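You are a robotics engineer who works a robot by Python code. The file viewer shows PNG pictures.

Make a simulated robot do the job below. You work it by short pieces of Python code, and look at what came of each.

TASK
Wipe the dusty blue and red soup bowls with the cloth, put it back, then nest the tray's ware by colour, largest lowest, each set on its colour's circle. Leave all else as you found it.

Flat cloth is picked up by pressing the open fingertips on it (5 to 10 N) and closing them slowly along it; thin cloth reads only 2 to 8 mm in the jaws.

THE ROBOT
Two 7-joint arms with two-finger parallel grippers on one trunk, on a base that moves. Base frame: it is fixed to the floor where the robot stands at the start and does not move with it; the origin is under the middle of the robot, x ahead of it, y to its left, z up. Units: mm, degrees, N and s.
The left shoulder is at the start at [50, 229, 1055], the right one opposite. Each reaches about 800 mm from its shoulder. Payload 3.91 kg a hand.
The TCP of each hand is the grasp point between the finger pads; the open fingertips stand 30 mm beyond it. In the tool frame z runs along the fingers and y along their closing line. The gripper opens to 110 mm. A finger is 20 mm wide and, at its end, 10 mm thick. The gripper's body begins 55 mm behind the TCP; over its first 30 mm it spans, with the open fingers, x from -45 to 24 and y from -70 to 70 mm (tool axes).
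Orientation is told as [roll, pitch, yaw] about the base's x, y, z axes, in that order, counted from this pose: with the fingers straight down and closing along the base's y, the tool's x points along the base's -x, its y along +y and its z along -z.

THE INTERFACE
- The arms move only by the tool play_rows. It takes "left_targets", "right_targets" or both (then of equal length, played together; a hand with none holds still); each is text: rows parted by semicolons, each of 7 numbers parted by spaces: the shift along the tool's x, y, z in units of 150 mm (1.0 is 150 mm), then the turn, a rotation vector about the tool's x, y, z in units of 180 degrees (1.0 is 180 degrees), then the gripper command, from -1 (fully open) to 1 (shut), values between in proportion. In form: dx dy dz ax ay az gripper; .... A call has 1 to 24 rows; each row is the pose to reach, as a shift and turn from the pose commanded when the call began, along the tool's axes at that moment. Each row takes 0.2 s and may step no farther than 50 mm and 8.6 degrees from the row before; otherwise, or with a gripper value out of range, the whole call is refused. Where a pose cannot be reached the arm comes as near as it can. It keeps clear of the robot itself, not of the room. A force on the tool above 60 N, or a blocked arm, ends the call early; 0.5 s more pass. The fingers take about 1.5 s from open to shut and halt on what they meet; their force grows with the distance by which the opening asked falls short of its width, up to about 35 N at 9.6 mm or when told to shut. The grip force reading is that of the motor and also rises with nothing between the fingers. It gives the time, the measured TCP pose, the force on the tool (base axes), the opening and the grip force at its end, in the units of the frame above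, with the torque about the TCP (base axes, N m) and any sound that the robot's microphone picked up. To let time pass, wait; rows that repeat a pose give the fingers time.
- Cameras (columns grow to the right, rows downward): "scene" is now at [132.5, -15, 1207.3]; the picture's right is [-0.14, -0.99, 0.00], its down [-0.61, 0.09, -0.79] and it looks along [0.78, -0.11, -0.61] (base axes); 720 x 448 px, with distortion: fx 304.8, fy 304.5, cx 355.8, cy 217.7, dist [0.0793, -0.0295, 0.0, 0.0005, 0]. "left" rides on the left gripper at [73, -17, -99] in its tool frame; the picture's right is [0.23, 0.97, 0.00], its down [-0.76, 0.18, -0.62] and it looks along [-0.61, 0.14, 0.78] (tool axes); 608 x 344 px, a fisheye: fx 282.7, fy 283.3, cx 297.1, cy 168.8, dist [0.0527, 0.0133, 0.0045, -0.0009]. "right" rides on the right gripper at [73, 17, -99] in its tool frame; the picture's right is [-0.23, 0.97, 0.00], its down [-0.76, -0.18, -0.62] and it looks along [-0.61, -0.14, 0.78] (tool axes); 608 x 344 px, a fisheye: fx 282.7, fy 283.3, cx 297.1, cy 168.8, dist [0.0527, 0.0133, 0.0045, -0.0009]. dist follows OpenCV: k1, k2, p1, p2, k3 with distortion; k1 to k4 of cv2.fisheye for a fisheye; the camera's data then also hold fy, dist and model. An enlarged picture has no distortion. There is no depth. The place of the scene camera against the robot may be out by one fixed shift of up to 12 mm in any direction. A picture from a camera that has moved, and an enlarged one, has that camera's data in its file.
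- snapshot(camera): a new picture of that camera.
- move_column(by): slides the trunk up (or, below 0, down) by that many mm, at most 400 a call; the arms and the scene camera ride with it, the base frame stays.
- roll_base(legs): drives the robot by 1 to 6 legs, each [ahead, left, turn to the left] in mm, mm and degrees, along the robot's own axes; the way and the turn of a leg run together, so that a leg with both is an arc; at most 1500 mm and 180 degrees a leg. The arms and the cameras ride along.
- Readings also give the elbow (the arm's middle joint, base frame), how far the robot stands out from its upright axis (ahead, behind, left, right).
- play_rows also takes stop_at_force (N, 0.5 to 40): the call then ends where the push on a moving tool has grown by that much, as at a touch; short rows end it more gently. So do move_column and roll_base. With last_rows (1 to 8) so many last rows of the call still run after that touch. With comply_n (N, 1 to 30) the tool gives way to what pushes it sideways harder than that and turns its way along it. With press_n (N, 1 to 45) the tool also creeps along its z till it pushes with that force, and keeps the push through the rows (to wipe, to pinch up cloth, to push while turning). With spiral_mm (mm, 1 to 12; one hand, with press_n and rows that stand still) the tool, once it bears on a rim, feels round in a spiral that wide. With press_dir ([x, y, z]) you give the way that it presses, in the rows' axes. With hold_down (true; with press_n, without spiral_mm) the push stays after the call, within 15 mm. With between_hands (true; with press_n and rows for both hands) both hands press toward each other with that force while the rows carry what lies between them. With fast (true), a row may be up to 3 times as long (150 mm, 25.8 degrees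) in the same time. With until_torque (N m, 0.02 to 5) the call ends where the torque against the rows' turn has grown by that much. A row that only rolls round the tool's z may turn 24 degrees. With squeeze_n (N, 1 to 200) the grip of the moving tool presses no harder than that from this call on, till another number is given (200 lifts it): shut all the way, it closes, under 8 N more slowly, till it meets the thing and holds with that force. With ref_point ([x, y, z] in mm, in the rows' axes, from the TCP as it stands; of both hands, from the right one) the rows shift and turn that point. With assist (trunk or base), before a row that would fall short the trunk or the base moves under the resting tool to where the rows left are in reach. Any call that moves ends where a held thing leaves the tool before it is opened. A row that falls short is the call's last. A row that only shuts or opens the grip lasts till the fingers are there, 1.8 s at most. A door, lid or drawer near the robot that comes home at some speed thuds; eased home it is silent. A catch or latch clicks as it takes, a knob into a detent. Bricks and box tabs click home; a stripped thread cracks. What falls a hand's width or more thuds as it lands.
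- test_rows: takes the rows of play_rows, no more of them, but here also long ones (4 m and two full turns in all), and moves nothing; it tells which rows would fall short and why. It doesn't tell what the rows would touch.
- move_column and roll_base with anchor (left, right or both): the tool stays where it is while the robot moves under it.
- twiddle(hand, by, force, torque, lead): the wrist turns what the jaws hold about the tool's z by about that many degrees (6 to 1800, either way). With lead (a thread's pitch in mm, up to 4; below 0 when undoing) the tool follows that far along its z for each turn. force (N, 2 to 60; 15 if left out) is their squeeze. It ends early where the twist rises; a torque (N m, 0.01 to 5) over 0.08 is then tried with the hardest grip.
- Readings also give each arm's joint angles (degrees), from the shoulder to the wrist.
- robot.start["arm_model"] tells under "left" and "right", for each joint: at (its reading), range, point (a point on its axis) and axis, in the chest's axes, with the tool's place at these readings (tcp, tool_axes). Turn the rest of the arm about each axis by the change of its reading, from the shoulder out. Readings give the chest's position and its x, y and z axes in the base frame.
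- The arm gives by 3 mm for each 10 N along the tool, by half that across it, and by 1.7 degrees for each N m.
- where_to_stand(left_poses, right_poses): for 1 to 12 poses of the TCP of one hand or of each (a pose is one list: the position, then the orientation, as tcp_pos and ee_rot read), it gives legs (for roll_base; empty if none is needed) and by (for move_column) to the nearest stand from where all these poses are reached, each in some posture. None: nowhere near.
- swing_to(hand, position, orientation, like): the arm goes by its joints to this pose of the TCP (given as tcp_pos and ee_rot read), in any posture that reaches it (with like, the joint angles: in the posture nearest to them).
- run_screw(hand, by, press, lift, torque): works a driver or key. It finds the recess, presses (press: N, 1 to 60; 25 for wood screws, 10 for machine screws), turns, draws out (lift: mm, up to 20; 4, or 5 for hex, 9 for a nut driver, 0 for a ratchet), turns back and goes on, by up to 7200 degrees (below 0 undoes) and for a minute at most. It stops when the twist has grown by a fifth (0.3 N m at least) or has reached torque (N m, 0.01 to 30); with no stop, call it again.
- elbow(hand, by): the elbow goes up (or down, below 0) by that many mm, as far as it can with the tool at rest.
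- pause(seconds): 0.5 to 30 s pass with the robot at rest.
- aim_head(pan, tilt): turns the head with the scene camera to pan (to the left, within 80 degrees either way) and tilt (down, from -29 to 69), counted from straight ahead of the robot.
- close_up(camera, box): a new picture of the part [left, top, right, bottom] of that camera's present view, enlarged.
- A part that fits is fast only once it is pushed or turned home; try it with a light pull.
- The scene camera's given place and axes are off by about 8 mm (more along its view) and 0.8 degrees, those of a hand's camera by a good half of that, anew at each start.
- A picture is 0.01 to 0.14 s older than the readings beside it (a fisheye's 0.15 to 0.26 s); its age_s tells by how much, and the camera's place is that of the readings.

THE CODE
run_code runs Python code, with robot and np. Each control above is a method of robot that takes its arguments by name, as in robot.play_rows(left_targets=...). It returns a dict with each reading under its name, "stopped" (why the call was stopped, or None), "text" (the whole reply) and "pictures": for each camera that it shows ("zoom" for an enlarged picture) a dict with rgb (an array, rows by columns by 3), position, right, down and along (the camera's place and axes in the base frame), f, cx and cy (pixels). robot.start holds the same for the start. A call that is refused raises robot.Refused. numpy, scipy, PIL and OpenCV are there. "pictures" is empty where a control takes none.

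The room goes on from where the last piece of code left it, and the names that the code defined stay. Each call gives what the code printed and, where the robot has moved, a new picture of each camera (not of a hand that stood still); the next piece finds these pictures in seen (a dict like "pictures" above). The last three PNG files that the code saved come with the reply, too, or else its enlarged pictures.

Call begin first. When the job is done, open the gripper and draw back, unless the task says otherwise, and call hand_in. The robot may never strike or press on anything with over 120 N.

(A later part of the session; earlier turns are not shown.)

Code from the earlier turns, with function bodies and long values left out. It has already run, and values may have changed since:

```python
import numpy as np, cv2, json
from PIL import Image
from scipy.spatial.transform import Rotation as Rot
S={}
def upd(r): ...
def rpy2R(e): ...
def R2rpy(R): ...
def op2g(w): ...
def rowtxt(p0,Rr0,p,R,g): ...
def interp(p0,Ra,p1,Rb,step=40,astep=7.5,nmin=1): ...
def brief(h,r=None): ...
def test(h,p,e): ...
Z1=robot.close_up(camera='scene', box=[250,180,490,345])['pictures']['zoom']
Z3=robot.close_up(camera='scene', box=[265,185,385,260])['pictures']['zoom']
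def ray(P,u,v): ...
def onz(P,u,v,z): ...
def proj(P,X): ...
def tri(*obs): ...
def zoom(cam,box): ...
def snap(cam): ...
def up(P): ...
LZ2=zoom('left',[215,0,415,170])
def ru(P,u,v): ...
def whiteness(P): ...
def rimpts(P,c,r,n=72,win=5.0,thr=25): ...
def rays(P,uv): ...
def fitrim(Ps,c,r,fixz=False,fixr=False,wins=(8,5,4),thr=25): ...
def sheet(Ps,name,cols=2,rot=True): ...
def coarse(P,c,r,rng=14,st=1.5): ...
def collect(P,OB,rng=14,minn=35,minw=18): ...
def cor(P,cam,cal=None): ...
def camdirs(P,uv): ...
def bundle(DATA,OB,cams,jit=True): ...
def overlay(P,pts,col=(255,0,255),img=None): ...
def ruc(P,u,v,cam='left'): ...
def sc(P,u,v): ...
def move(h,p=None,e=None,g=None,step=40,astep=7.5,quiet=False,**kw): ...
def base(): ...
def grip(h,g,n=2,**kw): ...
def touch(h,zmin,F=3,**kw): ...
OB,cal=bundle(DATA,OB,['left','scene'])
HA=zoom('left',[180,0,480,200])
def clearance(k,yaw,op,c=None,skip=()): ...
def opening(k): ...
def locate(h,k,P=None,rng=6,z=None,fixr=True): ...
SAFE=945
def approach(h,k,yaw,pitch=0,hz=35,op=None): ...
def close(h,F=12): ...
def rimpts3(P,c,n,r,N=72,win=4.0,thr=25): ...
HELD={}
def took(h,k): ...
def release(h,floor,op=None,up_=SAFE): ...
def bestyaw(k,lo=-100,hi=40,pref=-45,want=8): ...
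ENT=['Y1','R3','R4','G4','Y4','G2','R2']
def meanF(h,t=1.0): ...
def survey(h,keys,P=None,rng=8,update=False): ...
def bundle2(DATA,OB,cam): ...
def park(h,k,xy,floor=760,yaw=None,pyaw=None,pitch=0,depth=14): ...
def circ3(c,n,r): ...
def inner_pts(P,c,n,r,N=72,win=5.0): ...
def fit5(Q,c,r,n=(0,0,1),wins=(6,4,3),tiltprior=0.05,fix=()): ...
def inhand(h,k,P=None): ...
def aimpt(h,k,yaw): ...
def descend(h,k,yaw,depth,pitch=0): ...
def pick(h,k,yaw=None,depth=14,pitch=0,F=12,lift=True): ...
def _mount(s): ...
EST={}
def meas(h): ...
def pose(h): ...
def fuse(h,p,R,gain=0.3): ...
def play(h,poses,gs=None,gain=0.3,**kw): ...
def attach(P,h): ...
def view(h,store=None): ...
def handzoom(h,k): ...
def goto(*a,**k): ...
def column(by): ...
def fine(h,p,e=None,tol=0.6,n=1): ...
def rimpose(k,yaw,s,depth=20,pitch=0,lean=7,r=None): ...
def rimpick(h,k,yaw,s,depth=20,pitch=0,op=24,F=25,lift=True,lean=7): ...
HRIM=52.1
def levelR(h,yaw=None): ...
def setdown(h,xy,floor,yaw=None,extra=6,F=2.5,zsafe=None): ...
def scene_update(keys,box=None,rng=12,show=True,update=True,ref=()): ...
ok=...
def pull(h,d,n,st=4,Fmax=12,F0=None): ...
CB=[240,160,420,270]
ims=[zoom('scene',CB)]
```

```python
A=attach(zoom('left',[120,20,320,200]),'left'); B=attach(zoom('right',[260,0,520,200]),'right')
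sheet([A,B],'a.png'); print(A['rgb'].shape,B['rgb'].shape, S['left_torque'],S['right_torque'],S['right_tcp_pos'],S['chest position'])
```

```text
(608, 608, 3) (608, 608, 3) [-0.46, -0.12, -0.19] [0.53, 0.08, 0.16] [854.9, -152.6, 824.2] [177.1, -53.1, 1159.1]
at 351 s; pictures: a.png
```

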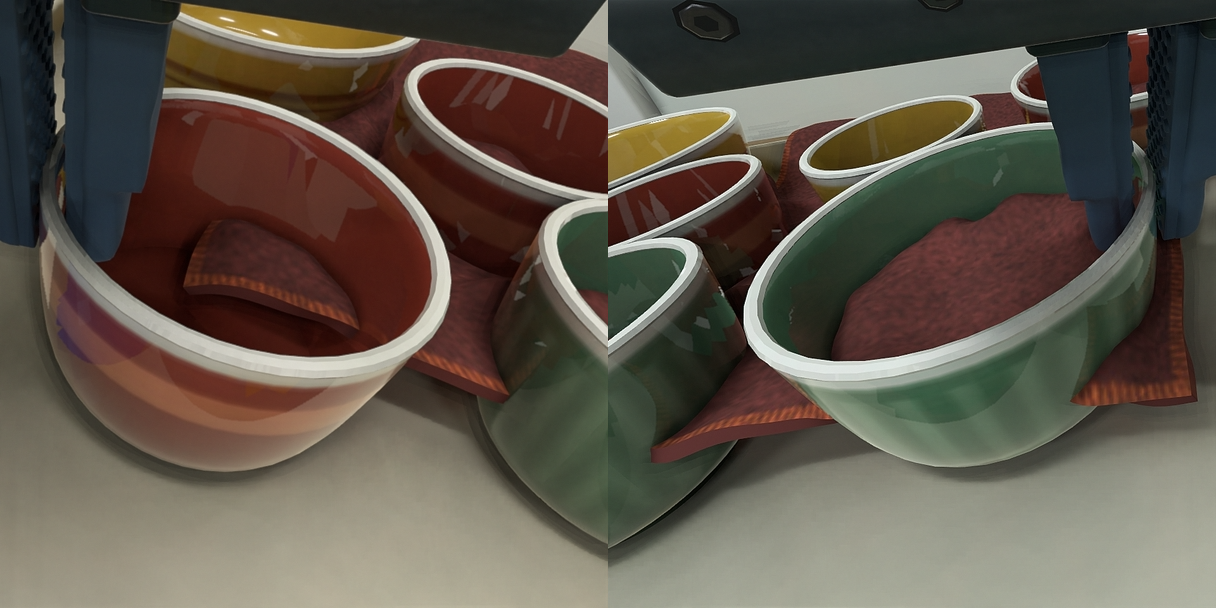

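```python
def rot_about(h,pt,axis,deg,shift=(0,0,0),n=4,hold=3,**kw):
    p,R=pose(h); pt=np.array(pt,float); ax=np.array(axis,float)/np.linalg.norm(axis); ps=[]
    for i in range(1,n+1):
        Q=Rot.from_rotvec(ax*np.radians(deg)*i/n).as_matrix(); ps.append((pt+Q@(p-pt)+np.array(shift)*i/n,Q@R))
    r=play(h,ps+[ps[-1]]*hold,gain=0,**kw); o='right' if h=='left' else 'left'
    print(S[h+'_tcp_pos'],S[h+'_ee_rot'],'F',S[h+'_force'],'other',S[o+'_force'],'open',S[h+'_opening'],S[o+'_opening'],r['stopped'] or ''); return r
ims=[A]; pt=np.array([822,48,787.])
for i in range(3):
    r=rot_about('left',pt,[0.87,0.5,0],8,shift=(0,0,3)); pt[2]+=3
    ims.append(zoom('left',[120,20,320,200]))
    if r['stopped'] or np.linalg.norm(S['left_force'])>20: break
sheet(ims,'a.png'); Image.fromarray(zoom('scene',CB)['rgb']).save('b.png')
```

```text
[799.3, 106.5, 839.7] [3.5, -15.5, 9.4] F [4.1, -12.5, -2.1] other [-3.6, 11.9, 0.1] open 5.1 6.5 
[802.0, 100.6, 849.8] [11.3, -12.6, 7.4] F [2.5, -9.4, -2.8] other [-1.9, 10.9, 0.6] open 5.1 6.5 
[805.4, 96.7, 859.3] [19.4, -9.3, 6.2] F [3.2, -7.6, -3.1] other [-2.5, 8.0, 1.3] open 5.0 6.5
at 356 s; pictures: scene, left, a.png, b.png
```

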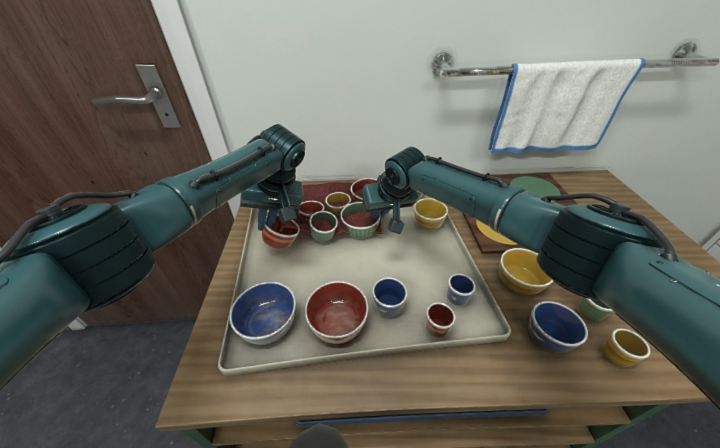

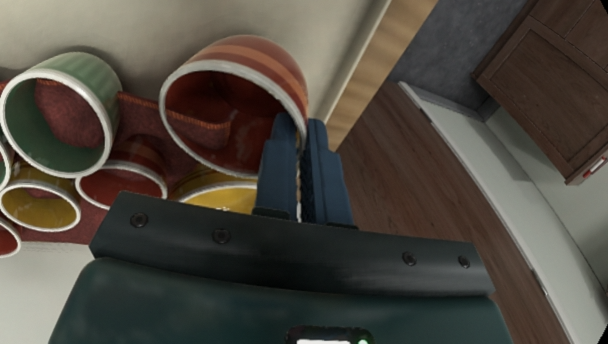

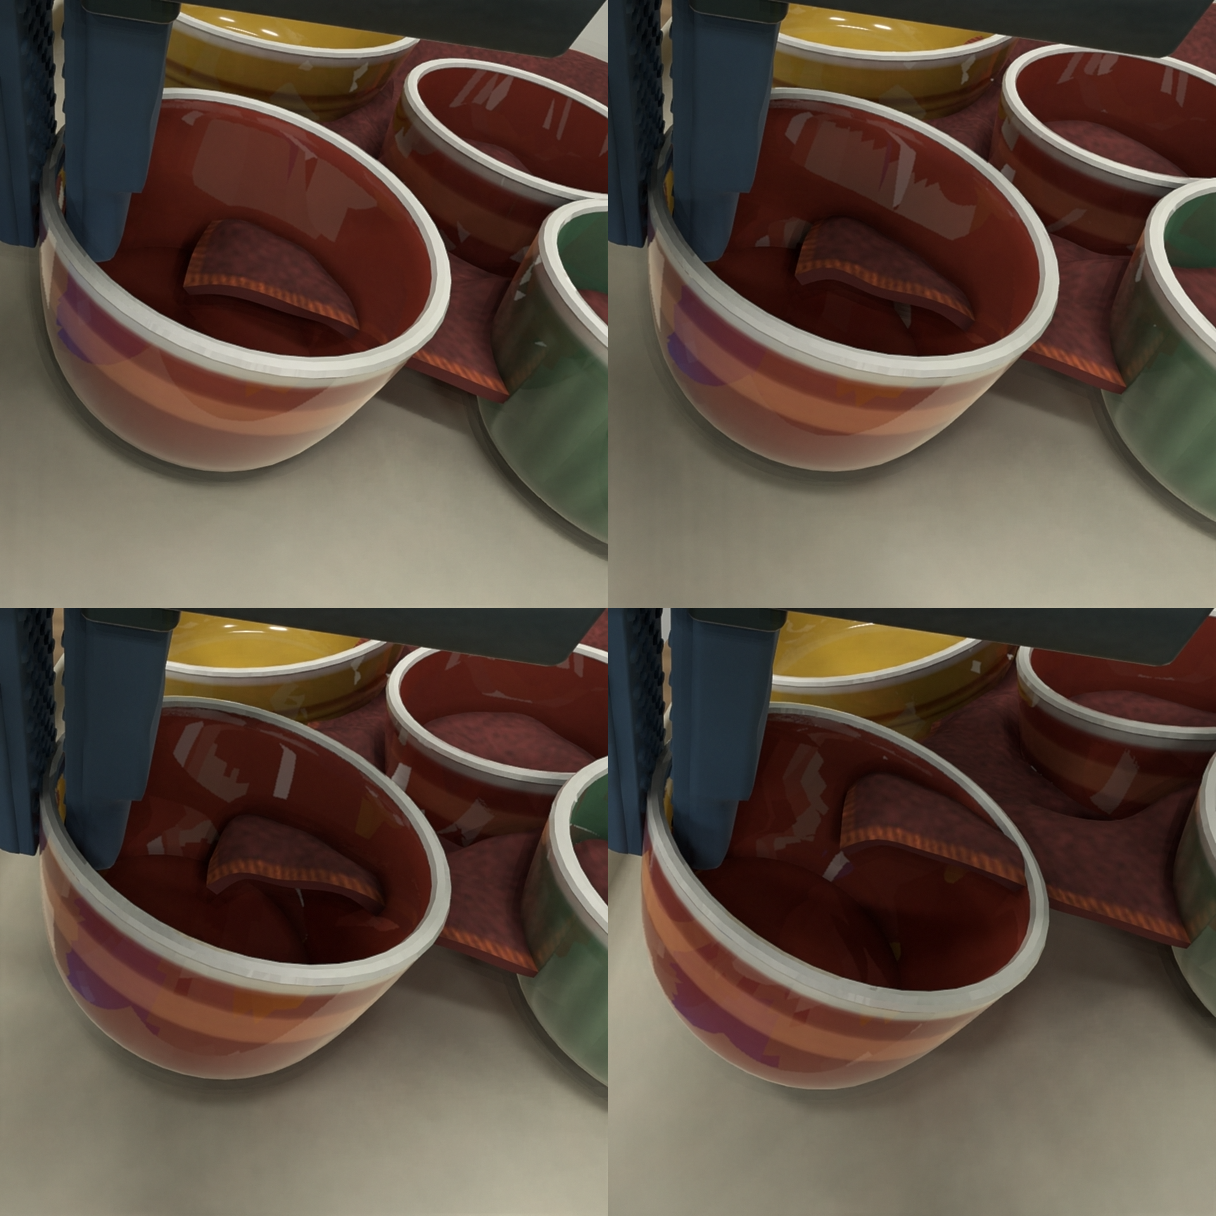

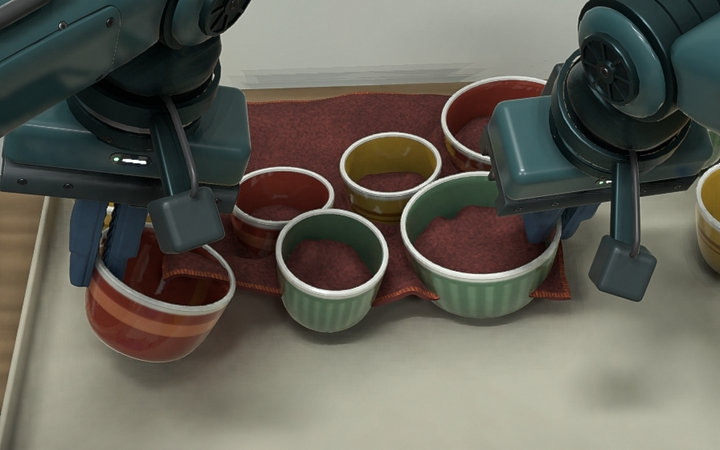

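```python
ims=[]
r=rot_about('left',pt,[0.87,0.5,0],5,shift=(-1,2,-2)); ims.append(zoom('left',[120,20,320,200]))
pull('left',[-0.35,0.9,-0.25],2); ims.append(zoom('left',[120,20,320,200]))
sheet(ims,'a.png'); Image.fromarray(zoom('scene',CB)['rgb']).save('b.png')
```

```text
[808.3, 94.5, 863.9] [24.4, -7.2, 5.3] F [1.2, -4.7, -3.0] other [-2.0, 5.2, 1.5] open 4.5 6.5 
0 [807.4, 99.1, 862.3] F [-0.1 -0.5 -1.5] other [-1.6, 1.2, 3.2] open 4.5 6.5 
1 [805.4, 102.9, 861.9] F [-0.3 -0.8 -0.8] other [-0.5, 1.4, 1.9] open 4.4 6.5
at 359 s; pictures: scene, right, left, a.png, b.png
```

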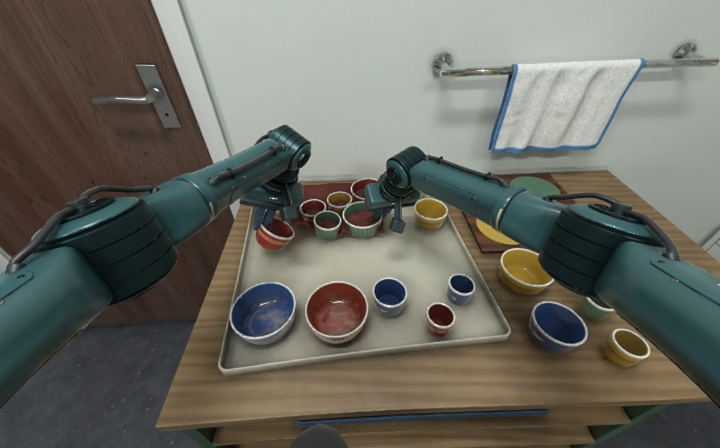

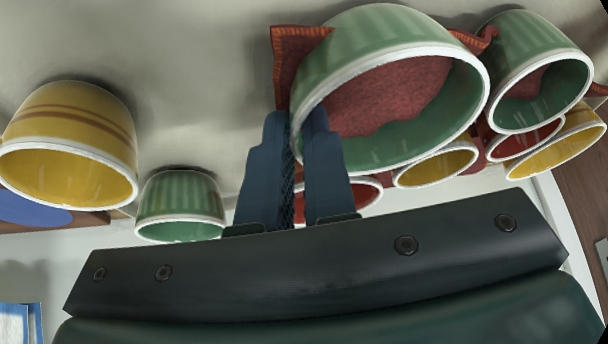

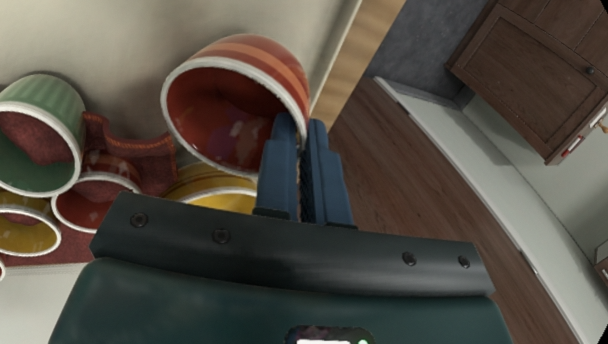

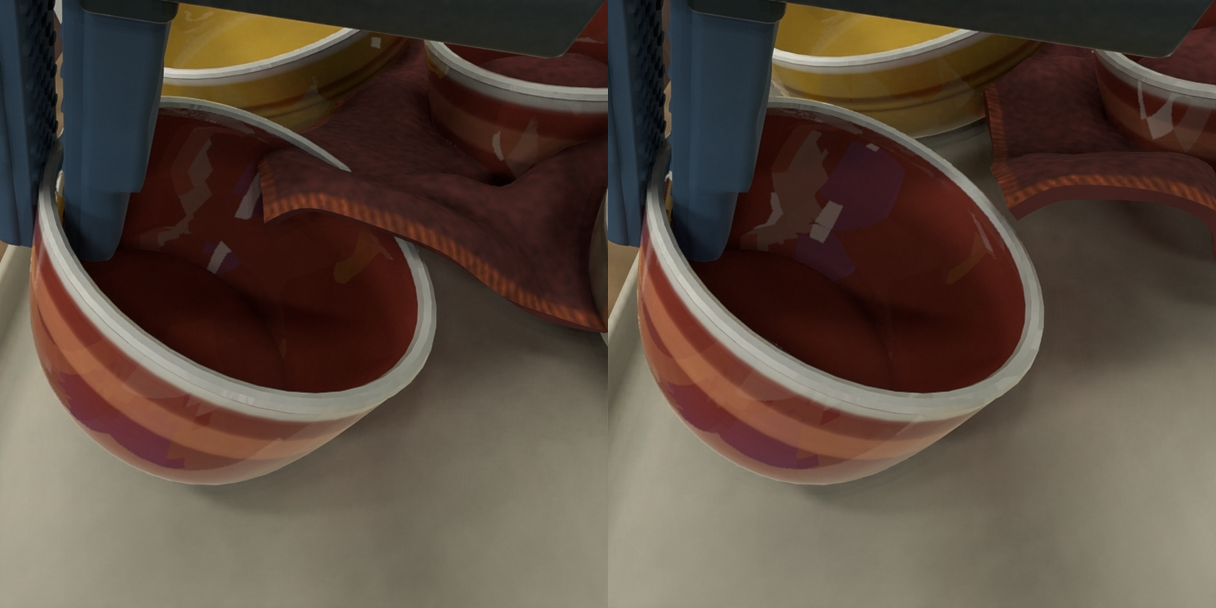

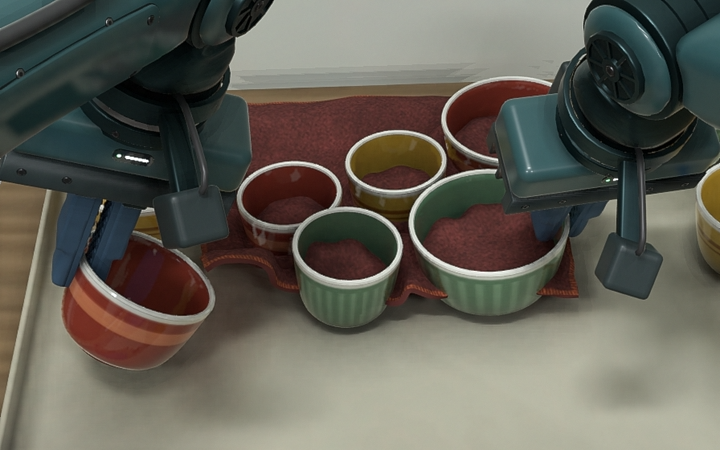

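```python
p,R=pose('left'); move('left',p+[-20,5,40],step=15); move('left',[760,100,SAFE],[-3,-10,12],step=25,astep=5)
LOOSE={'left':4.5,'right':4.5}
HELD['left']['R']=pose('left')[1]
c,n,N,e=inhand('left','R3',view('left')); HELD['left']['cs']=c; HELD['left']['ns']=n
release('right',764.4,op=22)
move('right',[650,-330,SAFE+10],[0,0,10])
if N>30 and e<0.3 and setdown('left',(722,-40),764.4,yaw=0): release('left',764.4,op=24)
move('left',[600,250,SAFE+20],[0,0,0])
Z=scene_update(ENT)
```

```text
left p=[785.1, 107.7, 903.0] rot=[24.9, -7.4, 5.7] F=[-0.2, -0.2, -1.4] open=4.4 gf=35.3
left p=[760.4, 101.3, 944.8] rot=[-3.1, -10.1, 12.1] F=[0.7, -0.1, -0.9] open=4.5 gf=34.4
in hand: tool [  2.95 -36.02   1.66] expected [ -1.58 -38.74  11.06] tilt x,y [-0.46 -3.87] N 44 e 0.20
G2 now [ 855.22 -115.65  818.     45.98] 53 0.12
right p=[651.8, -328.4, 955.8] rot=[-0.3, 0.1, 10.0] F=[0.1, 0.7, -0.3] open=21.6 gf=0.0
set down: z 829.4 expected 814.4 touch [-0.3, -1.3, 1.2]
left p=[598.7, 249.8, 967.8] rot=[0.5, 0.1, 0.0] F=[0.7, -0.4, -0.2] open=4.6 gf=34.4
    Y1 [935.76  94.11] shift [-2.01  0.52 -0.06] 72 0.09 
    R3 [803.34  50.33] shift [-12.   -7.5   0. ] 0 -1.00 ?
    R4 [890.26   4.65] shift [-0.56  0.53 -0.22] 70 0.09 
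    G4 [840.7  -30.02] shift [11.17 -3.06  0.87] 72 1.09 ?
    Y4 [917.57 -61.31] shift [-4.27  4.04 -0.14] 69 0.04 
    G2 [ 855.75 -115.07] shift [ 0.53  0.57 -0.11] 72 0.13 
    R2 [ 956.91 -140.19] shift [-3.15  8.8  -0.15] 72 0.10
at 374 s; pictures: scene, right, left, 476_zoom.png
```

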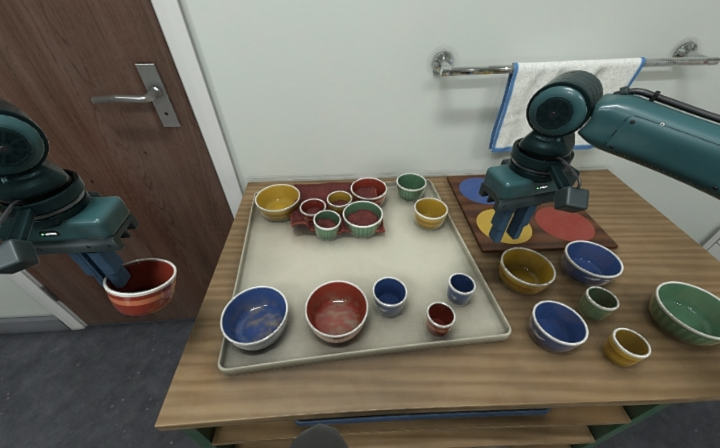

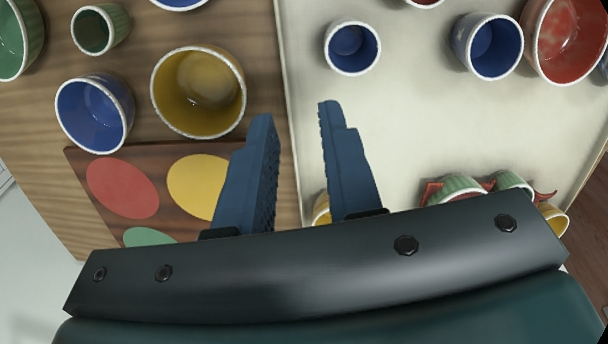

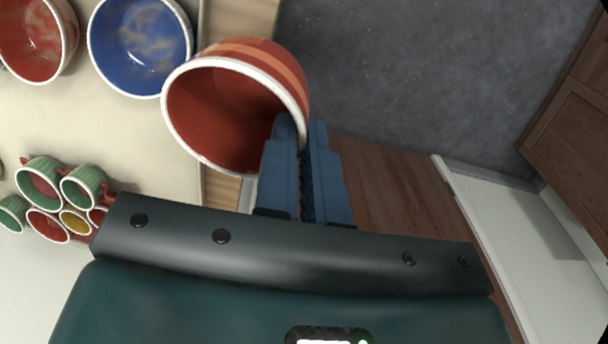

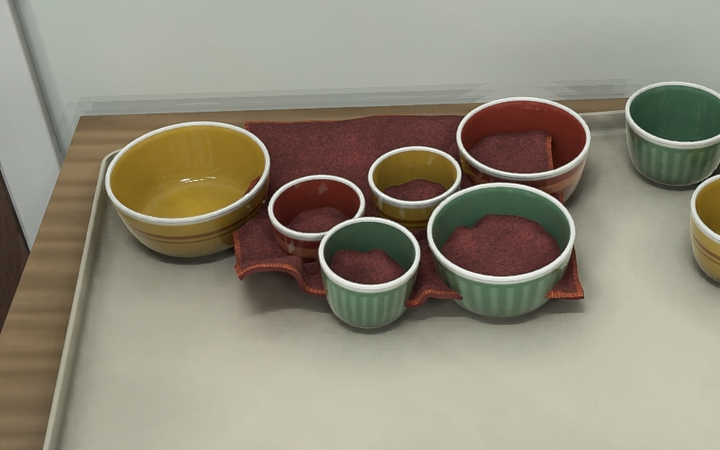

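```python
Z=scene_update(['B1','R1'],rng=25)
print(fit5(cor(Z,'scene'),OB['B1'][:3],OB['B1'][3]))
upd(robot.pause(seconds=0.5)); ZH=attach(zoom('left',[130,20,340,200]),'left'); p,R=pose('left'); Q=cor(ZH,'left')
best=[]
for dz in (5,11,17):
  for nx in (-0.25,0,0.25):
    for ny in (-0.25,0,0.25):
        ct=np.array([0,-37,dz]); c,n,N,e=fit5(Q,p+R@ct,OB['R3'][3],(nx-0.15,ny,1),wins=(10,6,4,3),tiltprior=0.01); best.append((e,N,R.T@(c-p),R.T@n))
best.sort(key=lambda x:x[0]/max(x[1],1))
for b in best[:4]: print(b)
b=best[0]; Image.fromarray(overlay(Q,circ3(p+R@b[2],R@b[3],OB['R3'][3]),(0,255,0))[::-1,::-1]).save('a.png'); Image.fromarray(Z['rgb']).save('b.png')
```

```text
B1 [609.38  94.31] shift [-9.15 12.71 -0.2 ] 71 0.05 
    R1 [610.04 -46.76] shift [ 0.39  0.05 -0.03] 72 0.06 
(array([607.85,  93.5 , 820.18]), array([-0., -0.,  1.]), 72, 0.04150045159383442)
(0.0448519454900258, 61, array([  0.72, -35.33,  13.93]), array([-0.24, -0.18, -0.95]))
(0.04487236160622787, 61, array([  0.72, -35.33,  13.93]), array([-0.24, -0.18, -0.95]))
(0.044958114985175435, 61, array([  0.72, -35.33,  13.93]), array([-0.24, -0.18, -0.95]))
(0.04496380127209587, 61, array([  0.72, -35.33,  13.93]), array([-0.24, -0.18, -0.95]))
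at 375 s; pictures: scene, a.png, b.png
```

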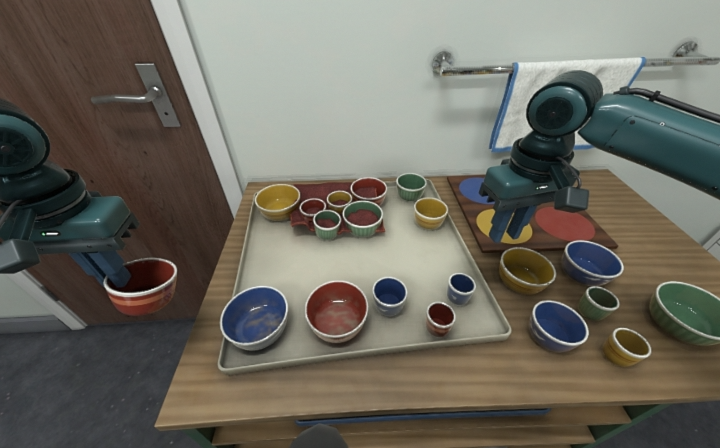

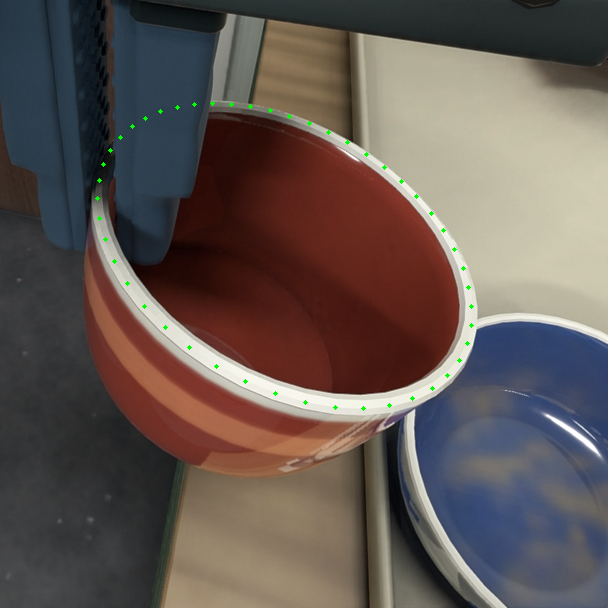

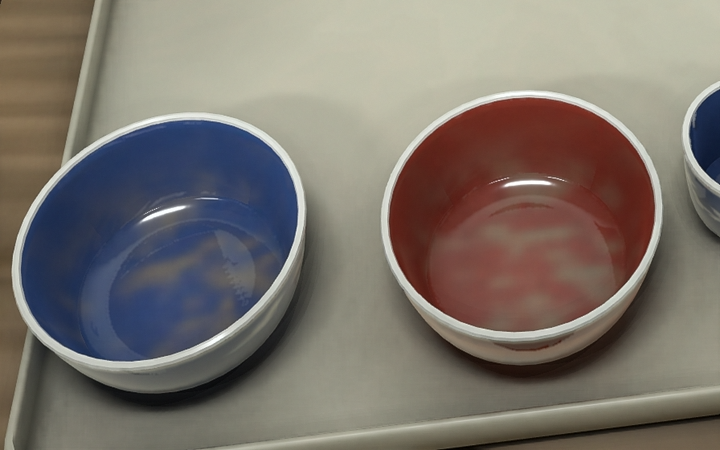

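```python
def inhand(h,k,P=None,multi=True):
    H=HELD[h]; ct,nt=H.get('cs',H['c']),H.get('ns',H['n'])
    upd(robot.pause(seconds=0.5)); p,R=pose(h)
    P0_=attach(snap(h),h); uv=proj(cor(P0_,h),circ3(p+R@ct,R@nt,OB[k][3]+12))
    box=[max(0,uv[:,0].min()),max(0,uv[:,1].min()),min(608,uv[:,0].max()),min(344,uv[:,1].max())]
    P=attach(zoom(h,box),h); Q=cor(P,h); n0=R@nt; n0=n0/n0[2]; best=[]
    for dz,nx,ny in [(0,0,0),(4,0,0),(-4,0,0),(2,.2,0),(2,-.2,0),(2,0,.2),(2,0,-.2)]:
        c,n,N,e=fit5(Q,p+R@(ct+[0,0,dz]),OB[k][3],n0+[nx,ny,0],wins=(8,5,4,3),tiltprior=0.01); best.append((e/max(N,1),c,n,N,e))
        if e<0.09 and N>45: break
    _,c,n,N,e=min(best,key=lambda x:x[0])
    print('in hand: tool',R.T@(c-p),'expected',H['c'],'tilt x,y',np.degrees(n[:2]),'N',N,'e %.2f'%e)
    assert N>30 and e<0.16,'poor in-hand fit'
    H['cs']=R.T@(c-p); H['ns']=R.T@n
    return H['cs'],H['ns'],N,e
HELD['left']['cs']=best[0][2]; HELD['left']['ns']=best[0][3]; HELD['left']['c']=best[0][2]; HELD['left']['R']=pose('left')[1]
inhand('left','R3')
assert setdown('left',(722,-40),764.4,yaw=0)
release('left',764.4,op=24)
move('left',[600,250,SAFE+20],[0,0,0])
```

```text
in hand: tool [  0.68 -35.35  14.07] expected [  0.72 -35.33  13.93] tilt x,y [ 13.86 -10.42] N 61 e 0.05
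set down: z 826.1 expected 823.7 touch [-1.2, 0.4, -0.6]
R3 now [721.76 -40.98 818.    38.76] 59 0.10
left p=[601.4, 251.6, 966.4] rot=[0.0, 0.0, 0.1] F=[0.3, 0.4, 0.8] open=23.8 gf=0.1
at 387 s; pictures: scene, left, 485_zoom.png
```

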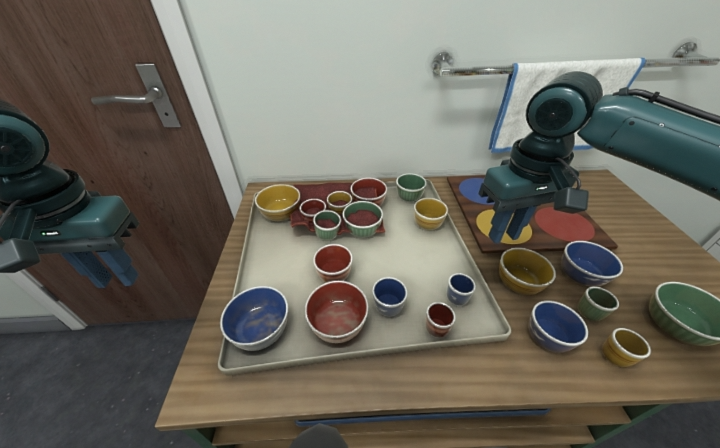

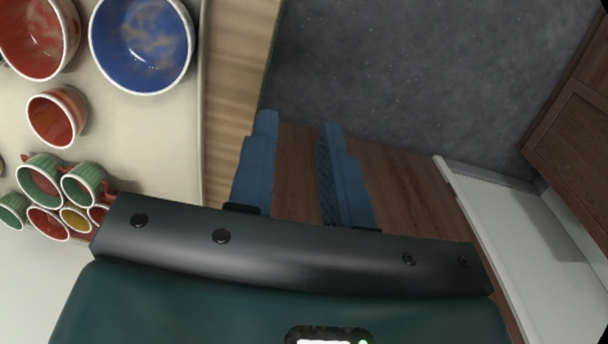

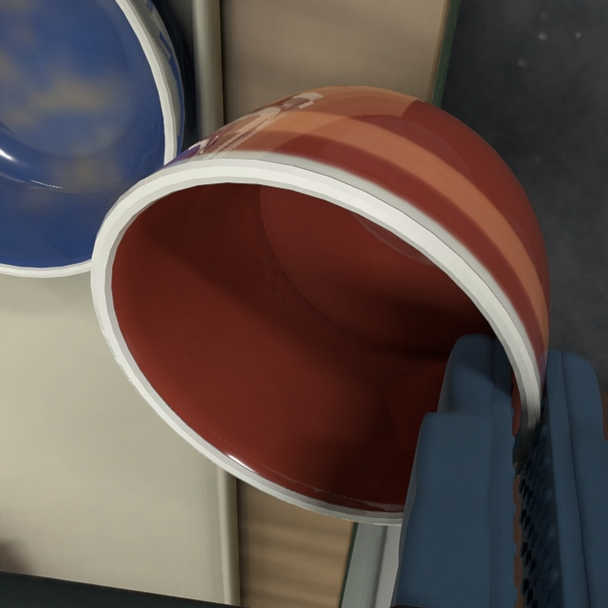

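```python
def pick(h,k,yaw=None,depth=14,pitch=0,F=12,lift=True):
    if yaw is None:
        yaw,c=bestyaw(k,-40,100,15) if h=='right' else bestyaw(k,-100,40,-15); print(k,'yaw',yaw,'clear %.1f'%c); assert c>3
    assert approach(h,k,yaw,pitch); assert descend(h,k,yaw,depth,pitch)
    close(h,F); took(h,k); assert abs(S[h+'_opening']-2*OB[k][3])<4,'odd opening'
    if lift:
        p,R=pose(h); move(h,p+[0,0,24],step=8,quiet=True); move(h,[p[0],p[1],max(SAFE,p[2]+90)],quiet=True)
        c,n,N,e=inhand(h,k); assert np.linalg.norm(c-HELD[h]['c'])<6,'slipped?'
    return True
def xmax(y): return 173+0.035*(y+58)-6
def carry_base(x,y,hd=None):
    b0=base(); r=goto(x,y,hd); dh=base()[2]-b0[2]
    for h in HELD:
        if HELD[h]: HELD[h]['R']=Rot.from_euler('z',dh,degrees=True).as_matrix()@HELD[h]['R']
    return r
pick('right','R3')
move('right',[620,-330,SAFE+10],step=30)
carry_base(xmax(-230),-230)
assert setdown('right',(690,-700),760,yaw=-20); release('right',760)
move('right',[560,-480,SAFE+20],[0,0,0])
goto(xmax(-40),-40)
```

```text
R3 yaw 14.0 clear 46.3
R3 seen [722.26 -41.15 818.    38.31] N 66 e 0.06 shift [ 0.5  -0.17 -0.28]
right p=[722.6, -41.0, 830.2] rot=[-0.2, -0.2, 13.8] F=[0.1, -0.1, -0.1] open=78.4 gf=10.2
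in hand: tool [-0.37  0.5  13.07] expected [ 0.08  0.19 12.89] tilt x,y [-0.8  -0.07] N 72 e 0.02
right p=[618.5, -329.9, 956.1] rot=[-0.2, -0.4, 13.9] F=[-0.3, -0.4, -1.5] open=78.4 gf=9.9
base [166.9, -225.0, 0.4] None
set down: z 825.0 expected 825.2 touch [-0.8, 0.2, -0.5]
R3 now [ 689.4  -699.41  813.6    38.07] 72 0.05
right p=[559.1, -481.6, 965.5] rot=[-0.1, 0.0, 0.1] F=[0.6, 0.6, 0.3] open=94.2 gf=0.0
base [166.2, -40.2, 0.5] None
at 415 s; pictures: scene, right, left, 509_zoom.png
```

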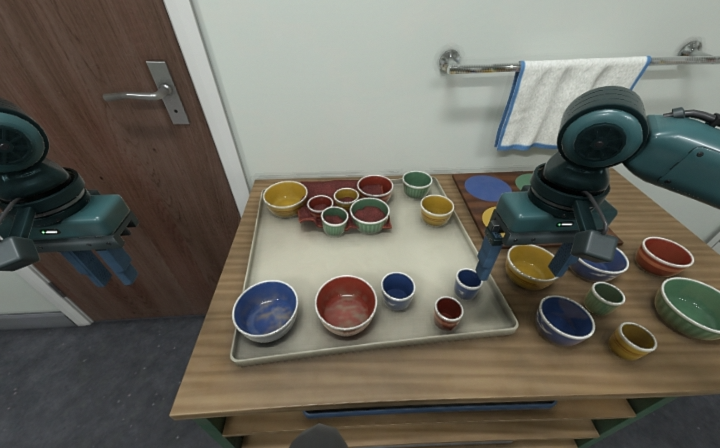

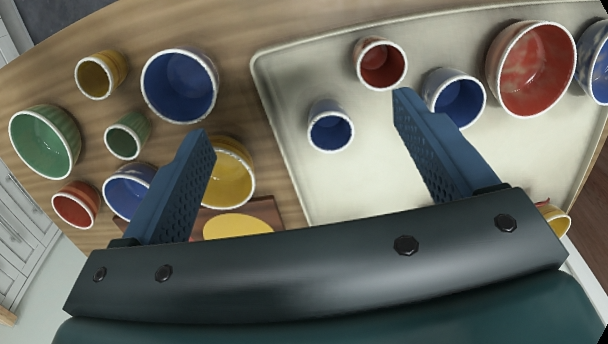

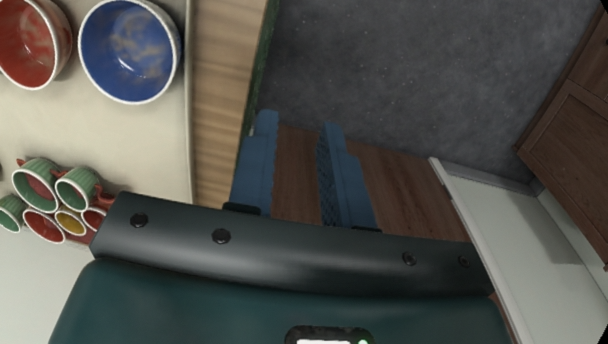

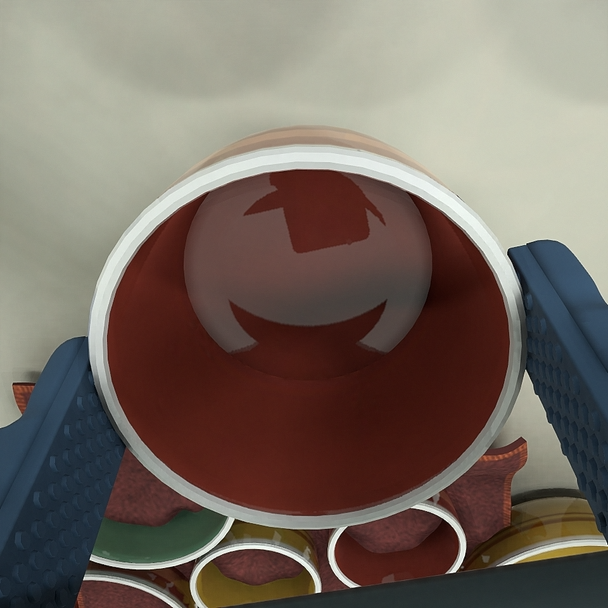

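```python
for z in (780,788):
    print(z,'BL',onz(cor(Z3,'scene'),231,117,z),'back edge near R2',onz(cor(Z3,'scene'),506,93,z),'FR',onz(cor(Z3,'scene'),675,308,z),'FL',onz(cor(Z3,'scene'),215,342,z),'right hem in R2',onz(cor(Z3,'scene'),629,107,z))
print(tri(sc(Z3,231,117),ruc(HA,115,97),ruc(LZ2,411,108)))
for nm,uv in dict(FL=(66,437),FR=(634,345),BR=(468,42),BL=(80,83)).items(): print('tray',nm,onz(cor(Z1,'scene'),*uv,778))
assert rimpick('right','G2',10,-1,depth=20,pitch=-27,F=35,lift=False,lean=3)
p,R=pose('right'); r=play('right',interp(p,R,p+[-50,0,1],R,step=5),stop_at_force=12); brief('right',r)
ims=[zoom('scene',[240,160,450,290])]
if not r['stopped']:
    p,R=pose('right'); r=play('right',interp(p,R,p+[-52,0,0],R,step=5),stop_at_force=12); brief('right',r)
ims.append(zoom('scene',[240,160,450,290])); sheet(ims,'a.png',cols=1,rot=False)
```

```text
780 BL [1032.03   51.65  780.  ] back edge near R2 [1034.15 -111.26  780.  ] FR [ 828.77 -174.16  780.  ] FL [835.32  59.65 780.  ] right hem in R2 [1009.5  -181.52  780.  ]
788 BL [1020.46   50.79  788.  ] back edge near R2 [1022.56 -110.01  788.  ] FR [ 819.83 -172.11  788.  ] FL [826.29  58.69 788.  ] right hem in R2 [ 998.22 -179.37  788.  ]
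(array([1022.3,   50.7,  789.7]), [2.5, 1.5, 4.0])
tray FL [529.2  141.75 778.  ]
tray FR [ 550.54 -345.84  778.  ]
tray BR [1040.19 -331.45  778.  ]
tray BL [1017.91  174.98  778.  ]
G2 seen [ 856.03 -116.57  818.     45.93] 49 0.07 shift [ 0.28 -1.5  -0.59]
right p=[860.8, -163.4, 825.6] rot=[3.7, -27.0, 9.9] F=[-0.8, 2.0, 1.2] open=6.4 gf=35.0
right p=[813.5, -163.2, 825.8] rot=[3.6, -27.1, 9.5] F=[2.7, 1.6, 3.1] open=6.3 gf=35.2
right p=[760.6, -165.0, 826.5] rot=[3.6, -27.0, 9.4] F=[2.8, 0.5, 3.7] open=6.3 gf=35.1
at 430 s; pictures: scene, right, a.png
```

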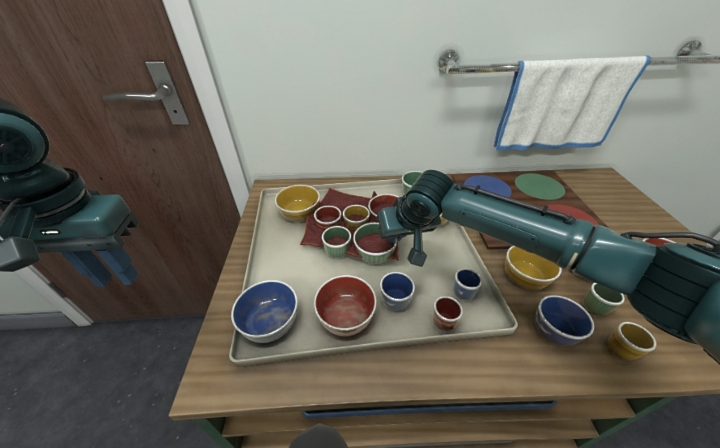

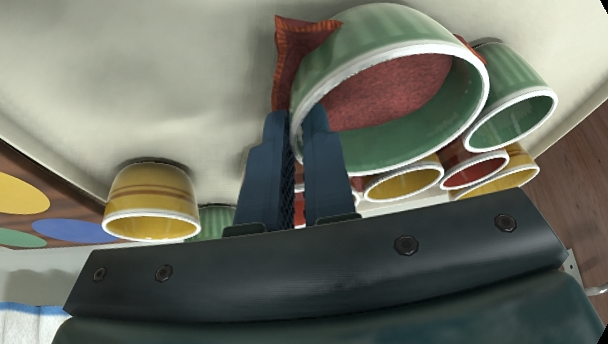

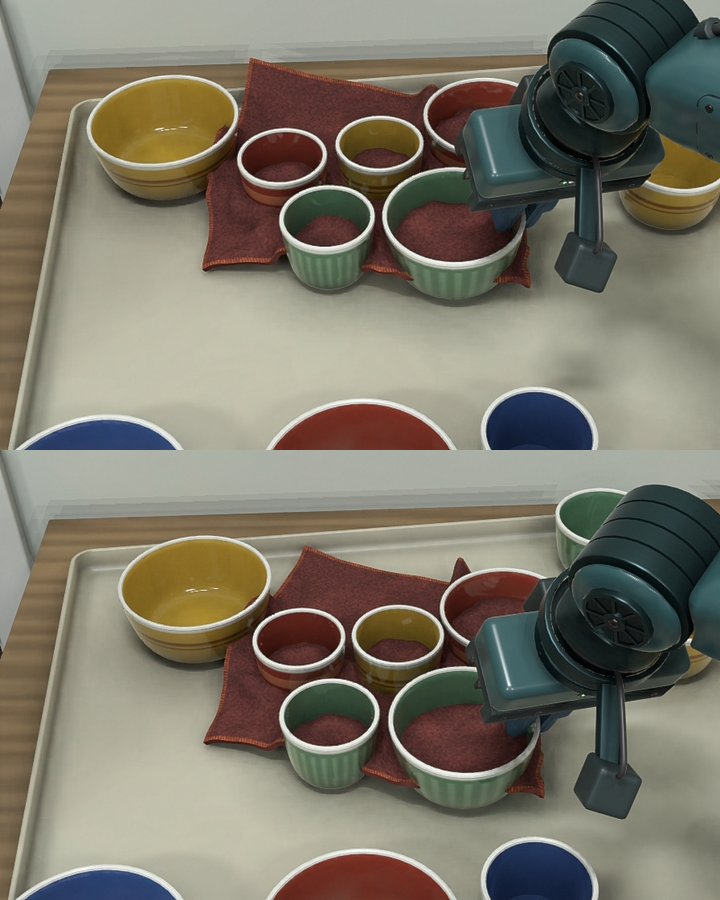

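```python
def guess(Z,d,z=None):
    Q=cor(Z,'scene')
    for k,uv in d.items(): OB[k][:2]=onz(Q,*uv,OB[k][2] if z is None else z)[:2]
guess(ims[1],{'Y1':(194,131),'R4':(299,187),'Y4':(398,184),'G4':(329,261),'G2':(464,272),'R2':(500,160)})
ENT=['Y1','R4','Y4','G4','G2','R2']
Z=scene_update(ENT,rng=8)
move('left',[720,160,SAFE+10],[0,-30,-10])
assert rimpick('left','Y1',-12,1,depth=20,pitch=-35,F=35,lift=False,lean=3)
A=attach(zoom('left',[60,0,330,210]),'left'); Image.fromarray(up(A)).save('a.png')
```

```text
Y1 [917.72  61.36] shift [ 0.92 -0.29  0.06] 72 0.13 
    R4 [847.82 -14.72] shift [-0.77  0.41 -0.06] 72 0.10 
    Y4 [846.56 -82.82] shift [-0.1   0.5  -0.14] 72 0.05 
    G4 [772.93 -34.08] shift [-2.4   0.11  0.02] 72 0.14 
    G2 [ 761.62 -119.04] shift [ 2.35 -0.16  0.42] 56 0.37 
    R2 [ 868.43 -162.37] shift [ 1.21 -5.19 -0.11] 38 0.09 
left p=[721.2, 161.5, 955.8] rot=[-0.1, -30.0, -9.8] F=[-0.1, 0.0, -0.6] open=23.8 gf=0.0
left p=[923.4, 117.3, 926.9] rot=[-3.1, -34.8, -11.8] F=[0.0, 0.6, -0.9] open=23.8 gf=0.2
  !! SHORT by 43.0 mm 0.3 deg ['left hand out of reach, approached as far as the arm can: row 1 (row 1: the arm is stretched; short by 21.0 mm and 0.0 degrees)', "left joints allow a turn about the tool's z of: [160.0, -180.0]"]
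Y1 seen [917.66  62.17 817.99  54.37] 34 0.11 shift [-0.06  0.8  -0.06]
left p=[920.8, 117.6, 903.4] rot=[-3.1, -35.0, -11.8] F=[0.5, -0.4, -0.2] open=23.8 gf=0.0
  !! SHORT by 47.7 mm 0.2 deg ['left hand out of reach, approached as far as the arm can: row 1 (row 1: the arm is stretched; short by 11.0 mm and 0.0 degrees)', "left joints allow a turn about the tool's z of: [160.0, -180.0]"]
fine: far off
left p=[918.7, 117.4, 896.3] rot=[-2.6, -34.7, -12.4] F=[-0.1, 0.0, -0.6] open=0.0 gf=27.9
at 438 s; pictures: scene, left, a.png
```

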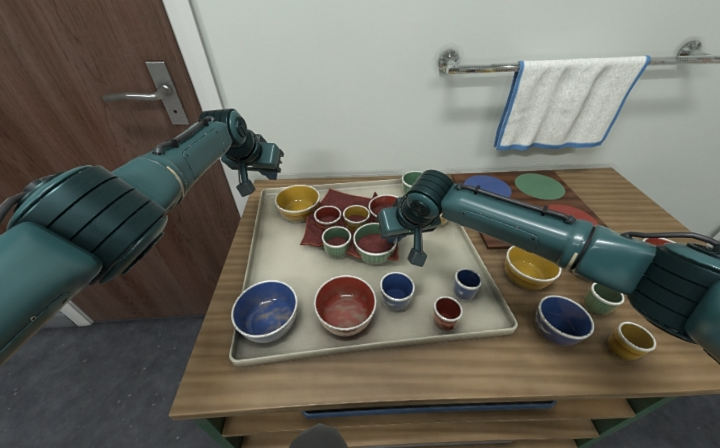

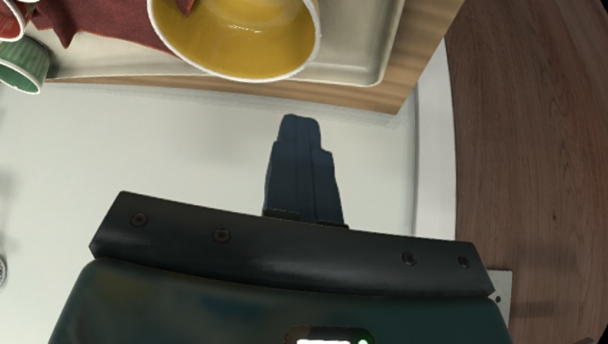

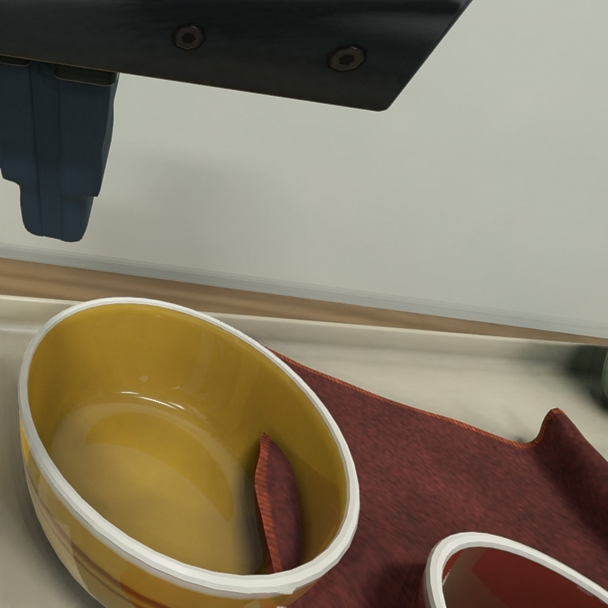

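```python
def shoulder(h):
    A=np.array(S['chest axes']); c=np.array(S['chest position']); hd=np.radians(base()[2]); s=1 if h=='left' else -1
    return c+np.array([50*np.cos(hd)-229*s*np.sin(hd),50*np.sin(hd)+229*s*np.cos(hd),0])
def reach(h,p,R):
    R=rpy2R(R) if np.ndim(R)==1 else R
    return float(np.linalg.norm(np.array(p)-190*R[:,2]-shoulder(h)))
print('now',reach('left',*pose('left')))
HELD['left']=None
move('left',[800,130,960],[0,-35,-10],g=op2g(24))
r=upd(robot.move_column(by=-90,anchor='both')); EST.clear(); brief('right',r); brief('left'); print(S['chest position'])
for pit in (-40,-45,-50):
    print(pit,[round(reach('left',*rimpose('Y1',yw,1,20,pit,3))) for yw in (-15,0,15,30)])
def rimpick(h,k,yaw,s,depth=20,pitch=0,op=24,F=35,lift=True,lean=3,hover=40,look=True):
    t,R=rimpose(k,yaw,s,depth,pitch,lean); p,_=pose(h)
    assert reach(h,t,R)<602,'too far %.0f'%reach(h,t,R)
    if p[2]<SAFE-40: move(h,[p[0],p[1],SAFE],quiet=True)
    r=move(h,[t[0],t[1],SAFE-20],R,g=op2g(op),quiet=True); assert r['err']<8
    grip(h,op2g(op)); r=move(h,t+[0,0,depth+hover],R,quiet=True); assert r['err']<8
    if look:
        y,N,e=locate(h,k); print(k,'seen',y,N,'%.2f'%e,'shift',(y-OB[k])[[0,1,3]])
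        assert N>=22 and e<0.5,'poor fit'
        OB[k][:2]=y[:2]; t,R=rimpose(k,yaw,s,depth,pitch,lean)
    ax=rpy2R([-s*lean,0,yaw])[:,2]
    r=move(h,t-ax*(depth+12),R,quiet=True); assert r['err']<8; fine(h,t-ax*(depth+12),R)
    p,Rn=pose(h); r=play(h,interp(p,Rn,t,R,step=5),stop_at_force=4)
    if r['stopped']: brief(h,r); return False
    close(h,F); took(h,k); assert S[h+'_opening']>1.5,'nothing held'
    if lift:
        p,R=pose(h); move(h,p+[0,0,24],step=8,quiet=True); move(h,[p[0],p[1],SAFE],quiet=True); inhand(h,k)
    return True
```

```text
now 611.6590221197107
left p=[799.3, 129.9, 958.7] rot=[0.0, -35.5, -10.2] F=[-0.2, 0.1, 0.7] open=24.0 gf=0.0
right p=[760.1, -164.5, 826.4] rot=[3.7, -27.0, 9.5] F=[1.4, -0.1, 3.3] open=6.4 gf=35.0
left p=[798.1, 131.1, 958.3] rot=[0.1, -35.3, -10.1] F=[-0.3, 0.6, 0.0] open=24.0 gf=0.0
[165.3, -38.7, 1065.9]
-40 [606, 588, 581, 585]
-45 [595, 577, 571, 578]
-50 [587, 568, 563, 573]
at 441 s; pictures: scene, left
```

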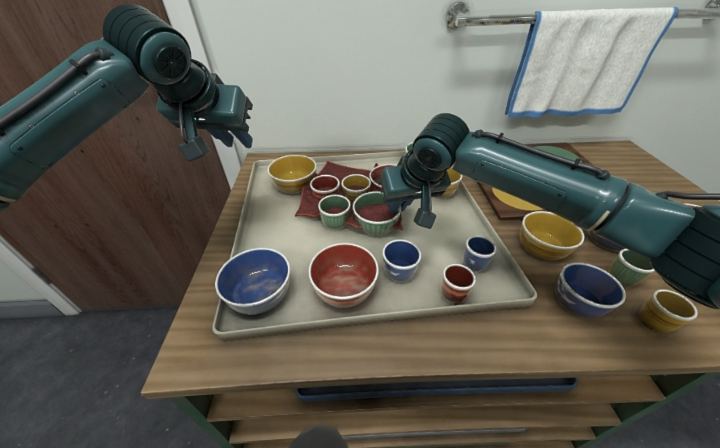

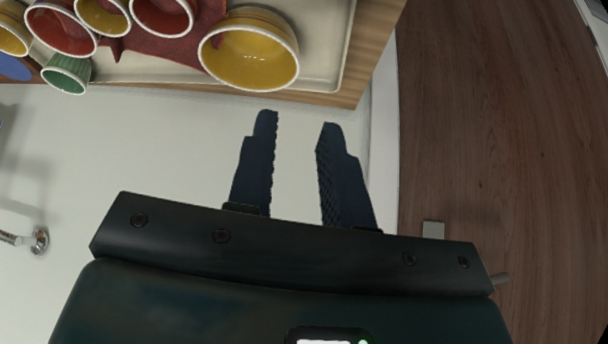

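```python
assert rimpick('left','Y1',0,1,depth=20,pitch=-40,F=35,lift=False,lean=3,hover=25)
LOOSE={'left':9,'right':9}
pull('left',[-0.95,0.3,0.03],7,st=8,Fmax=6)
CB=[245,135,445,260]
A=attach(zoom('left',[60,0,330,210]),'left'); Image.fromarray(up(A)).save('a.png'); Image.fromarray(zoom('scene',CB)['rgb']).save('b.png')
```

```text
Y1 seen [917.27  62.59 817.99  54.88] 44 0.28 shift [-0.39  0.42  0.45]
left p=[910.0, 116.1, 824.5] rot=[-3.1, -40.0, -0.1] F=[-0.6, -1.5, -0.2] open=6.6 gf=35.0
0 [902.6, 119.1, 826.3] F [ 0.5 -0.1  3.2] other [1.4, 0.1, 3.7] open 6.6 6.4 
1 [894.8, 121.9, 824.6] F [1.5 0.  3.4] other [1.7, 0.2, 3.2] open 6.6 6.4 
2 [888.4, 123.7, 826.0] F [ 1.3 -1.   3.3] other [1.1, 0.8, 3.4] open 6.5 6.4 
3 [879.5, 125.4, 824.9] F [ 1.2 -0.5  3. ] other [1.9, 0.1, 3.8] open 6.5 6.4 
4 [871.5, 129.4, 825.5] F [ 0.7 -1.3  1.7] other [0.7, -0.5, 3.8] open 6.2 6.4 
5 [865.1, 131.2, 826.0] F [1.6 0.  1.2] other [0.7, -0.2, 2.4] open 6.2 6.4 
6 [858.0, 133.0, 825.1] F [ 0.6 -0.5  0.6] other [0.7, -0.6, 3.5] open 6.2 6.4
at 460 s; pictures: scene, left, a.png, b.png
```

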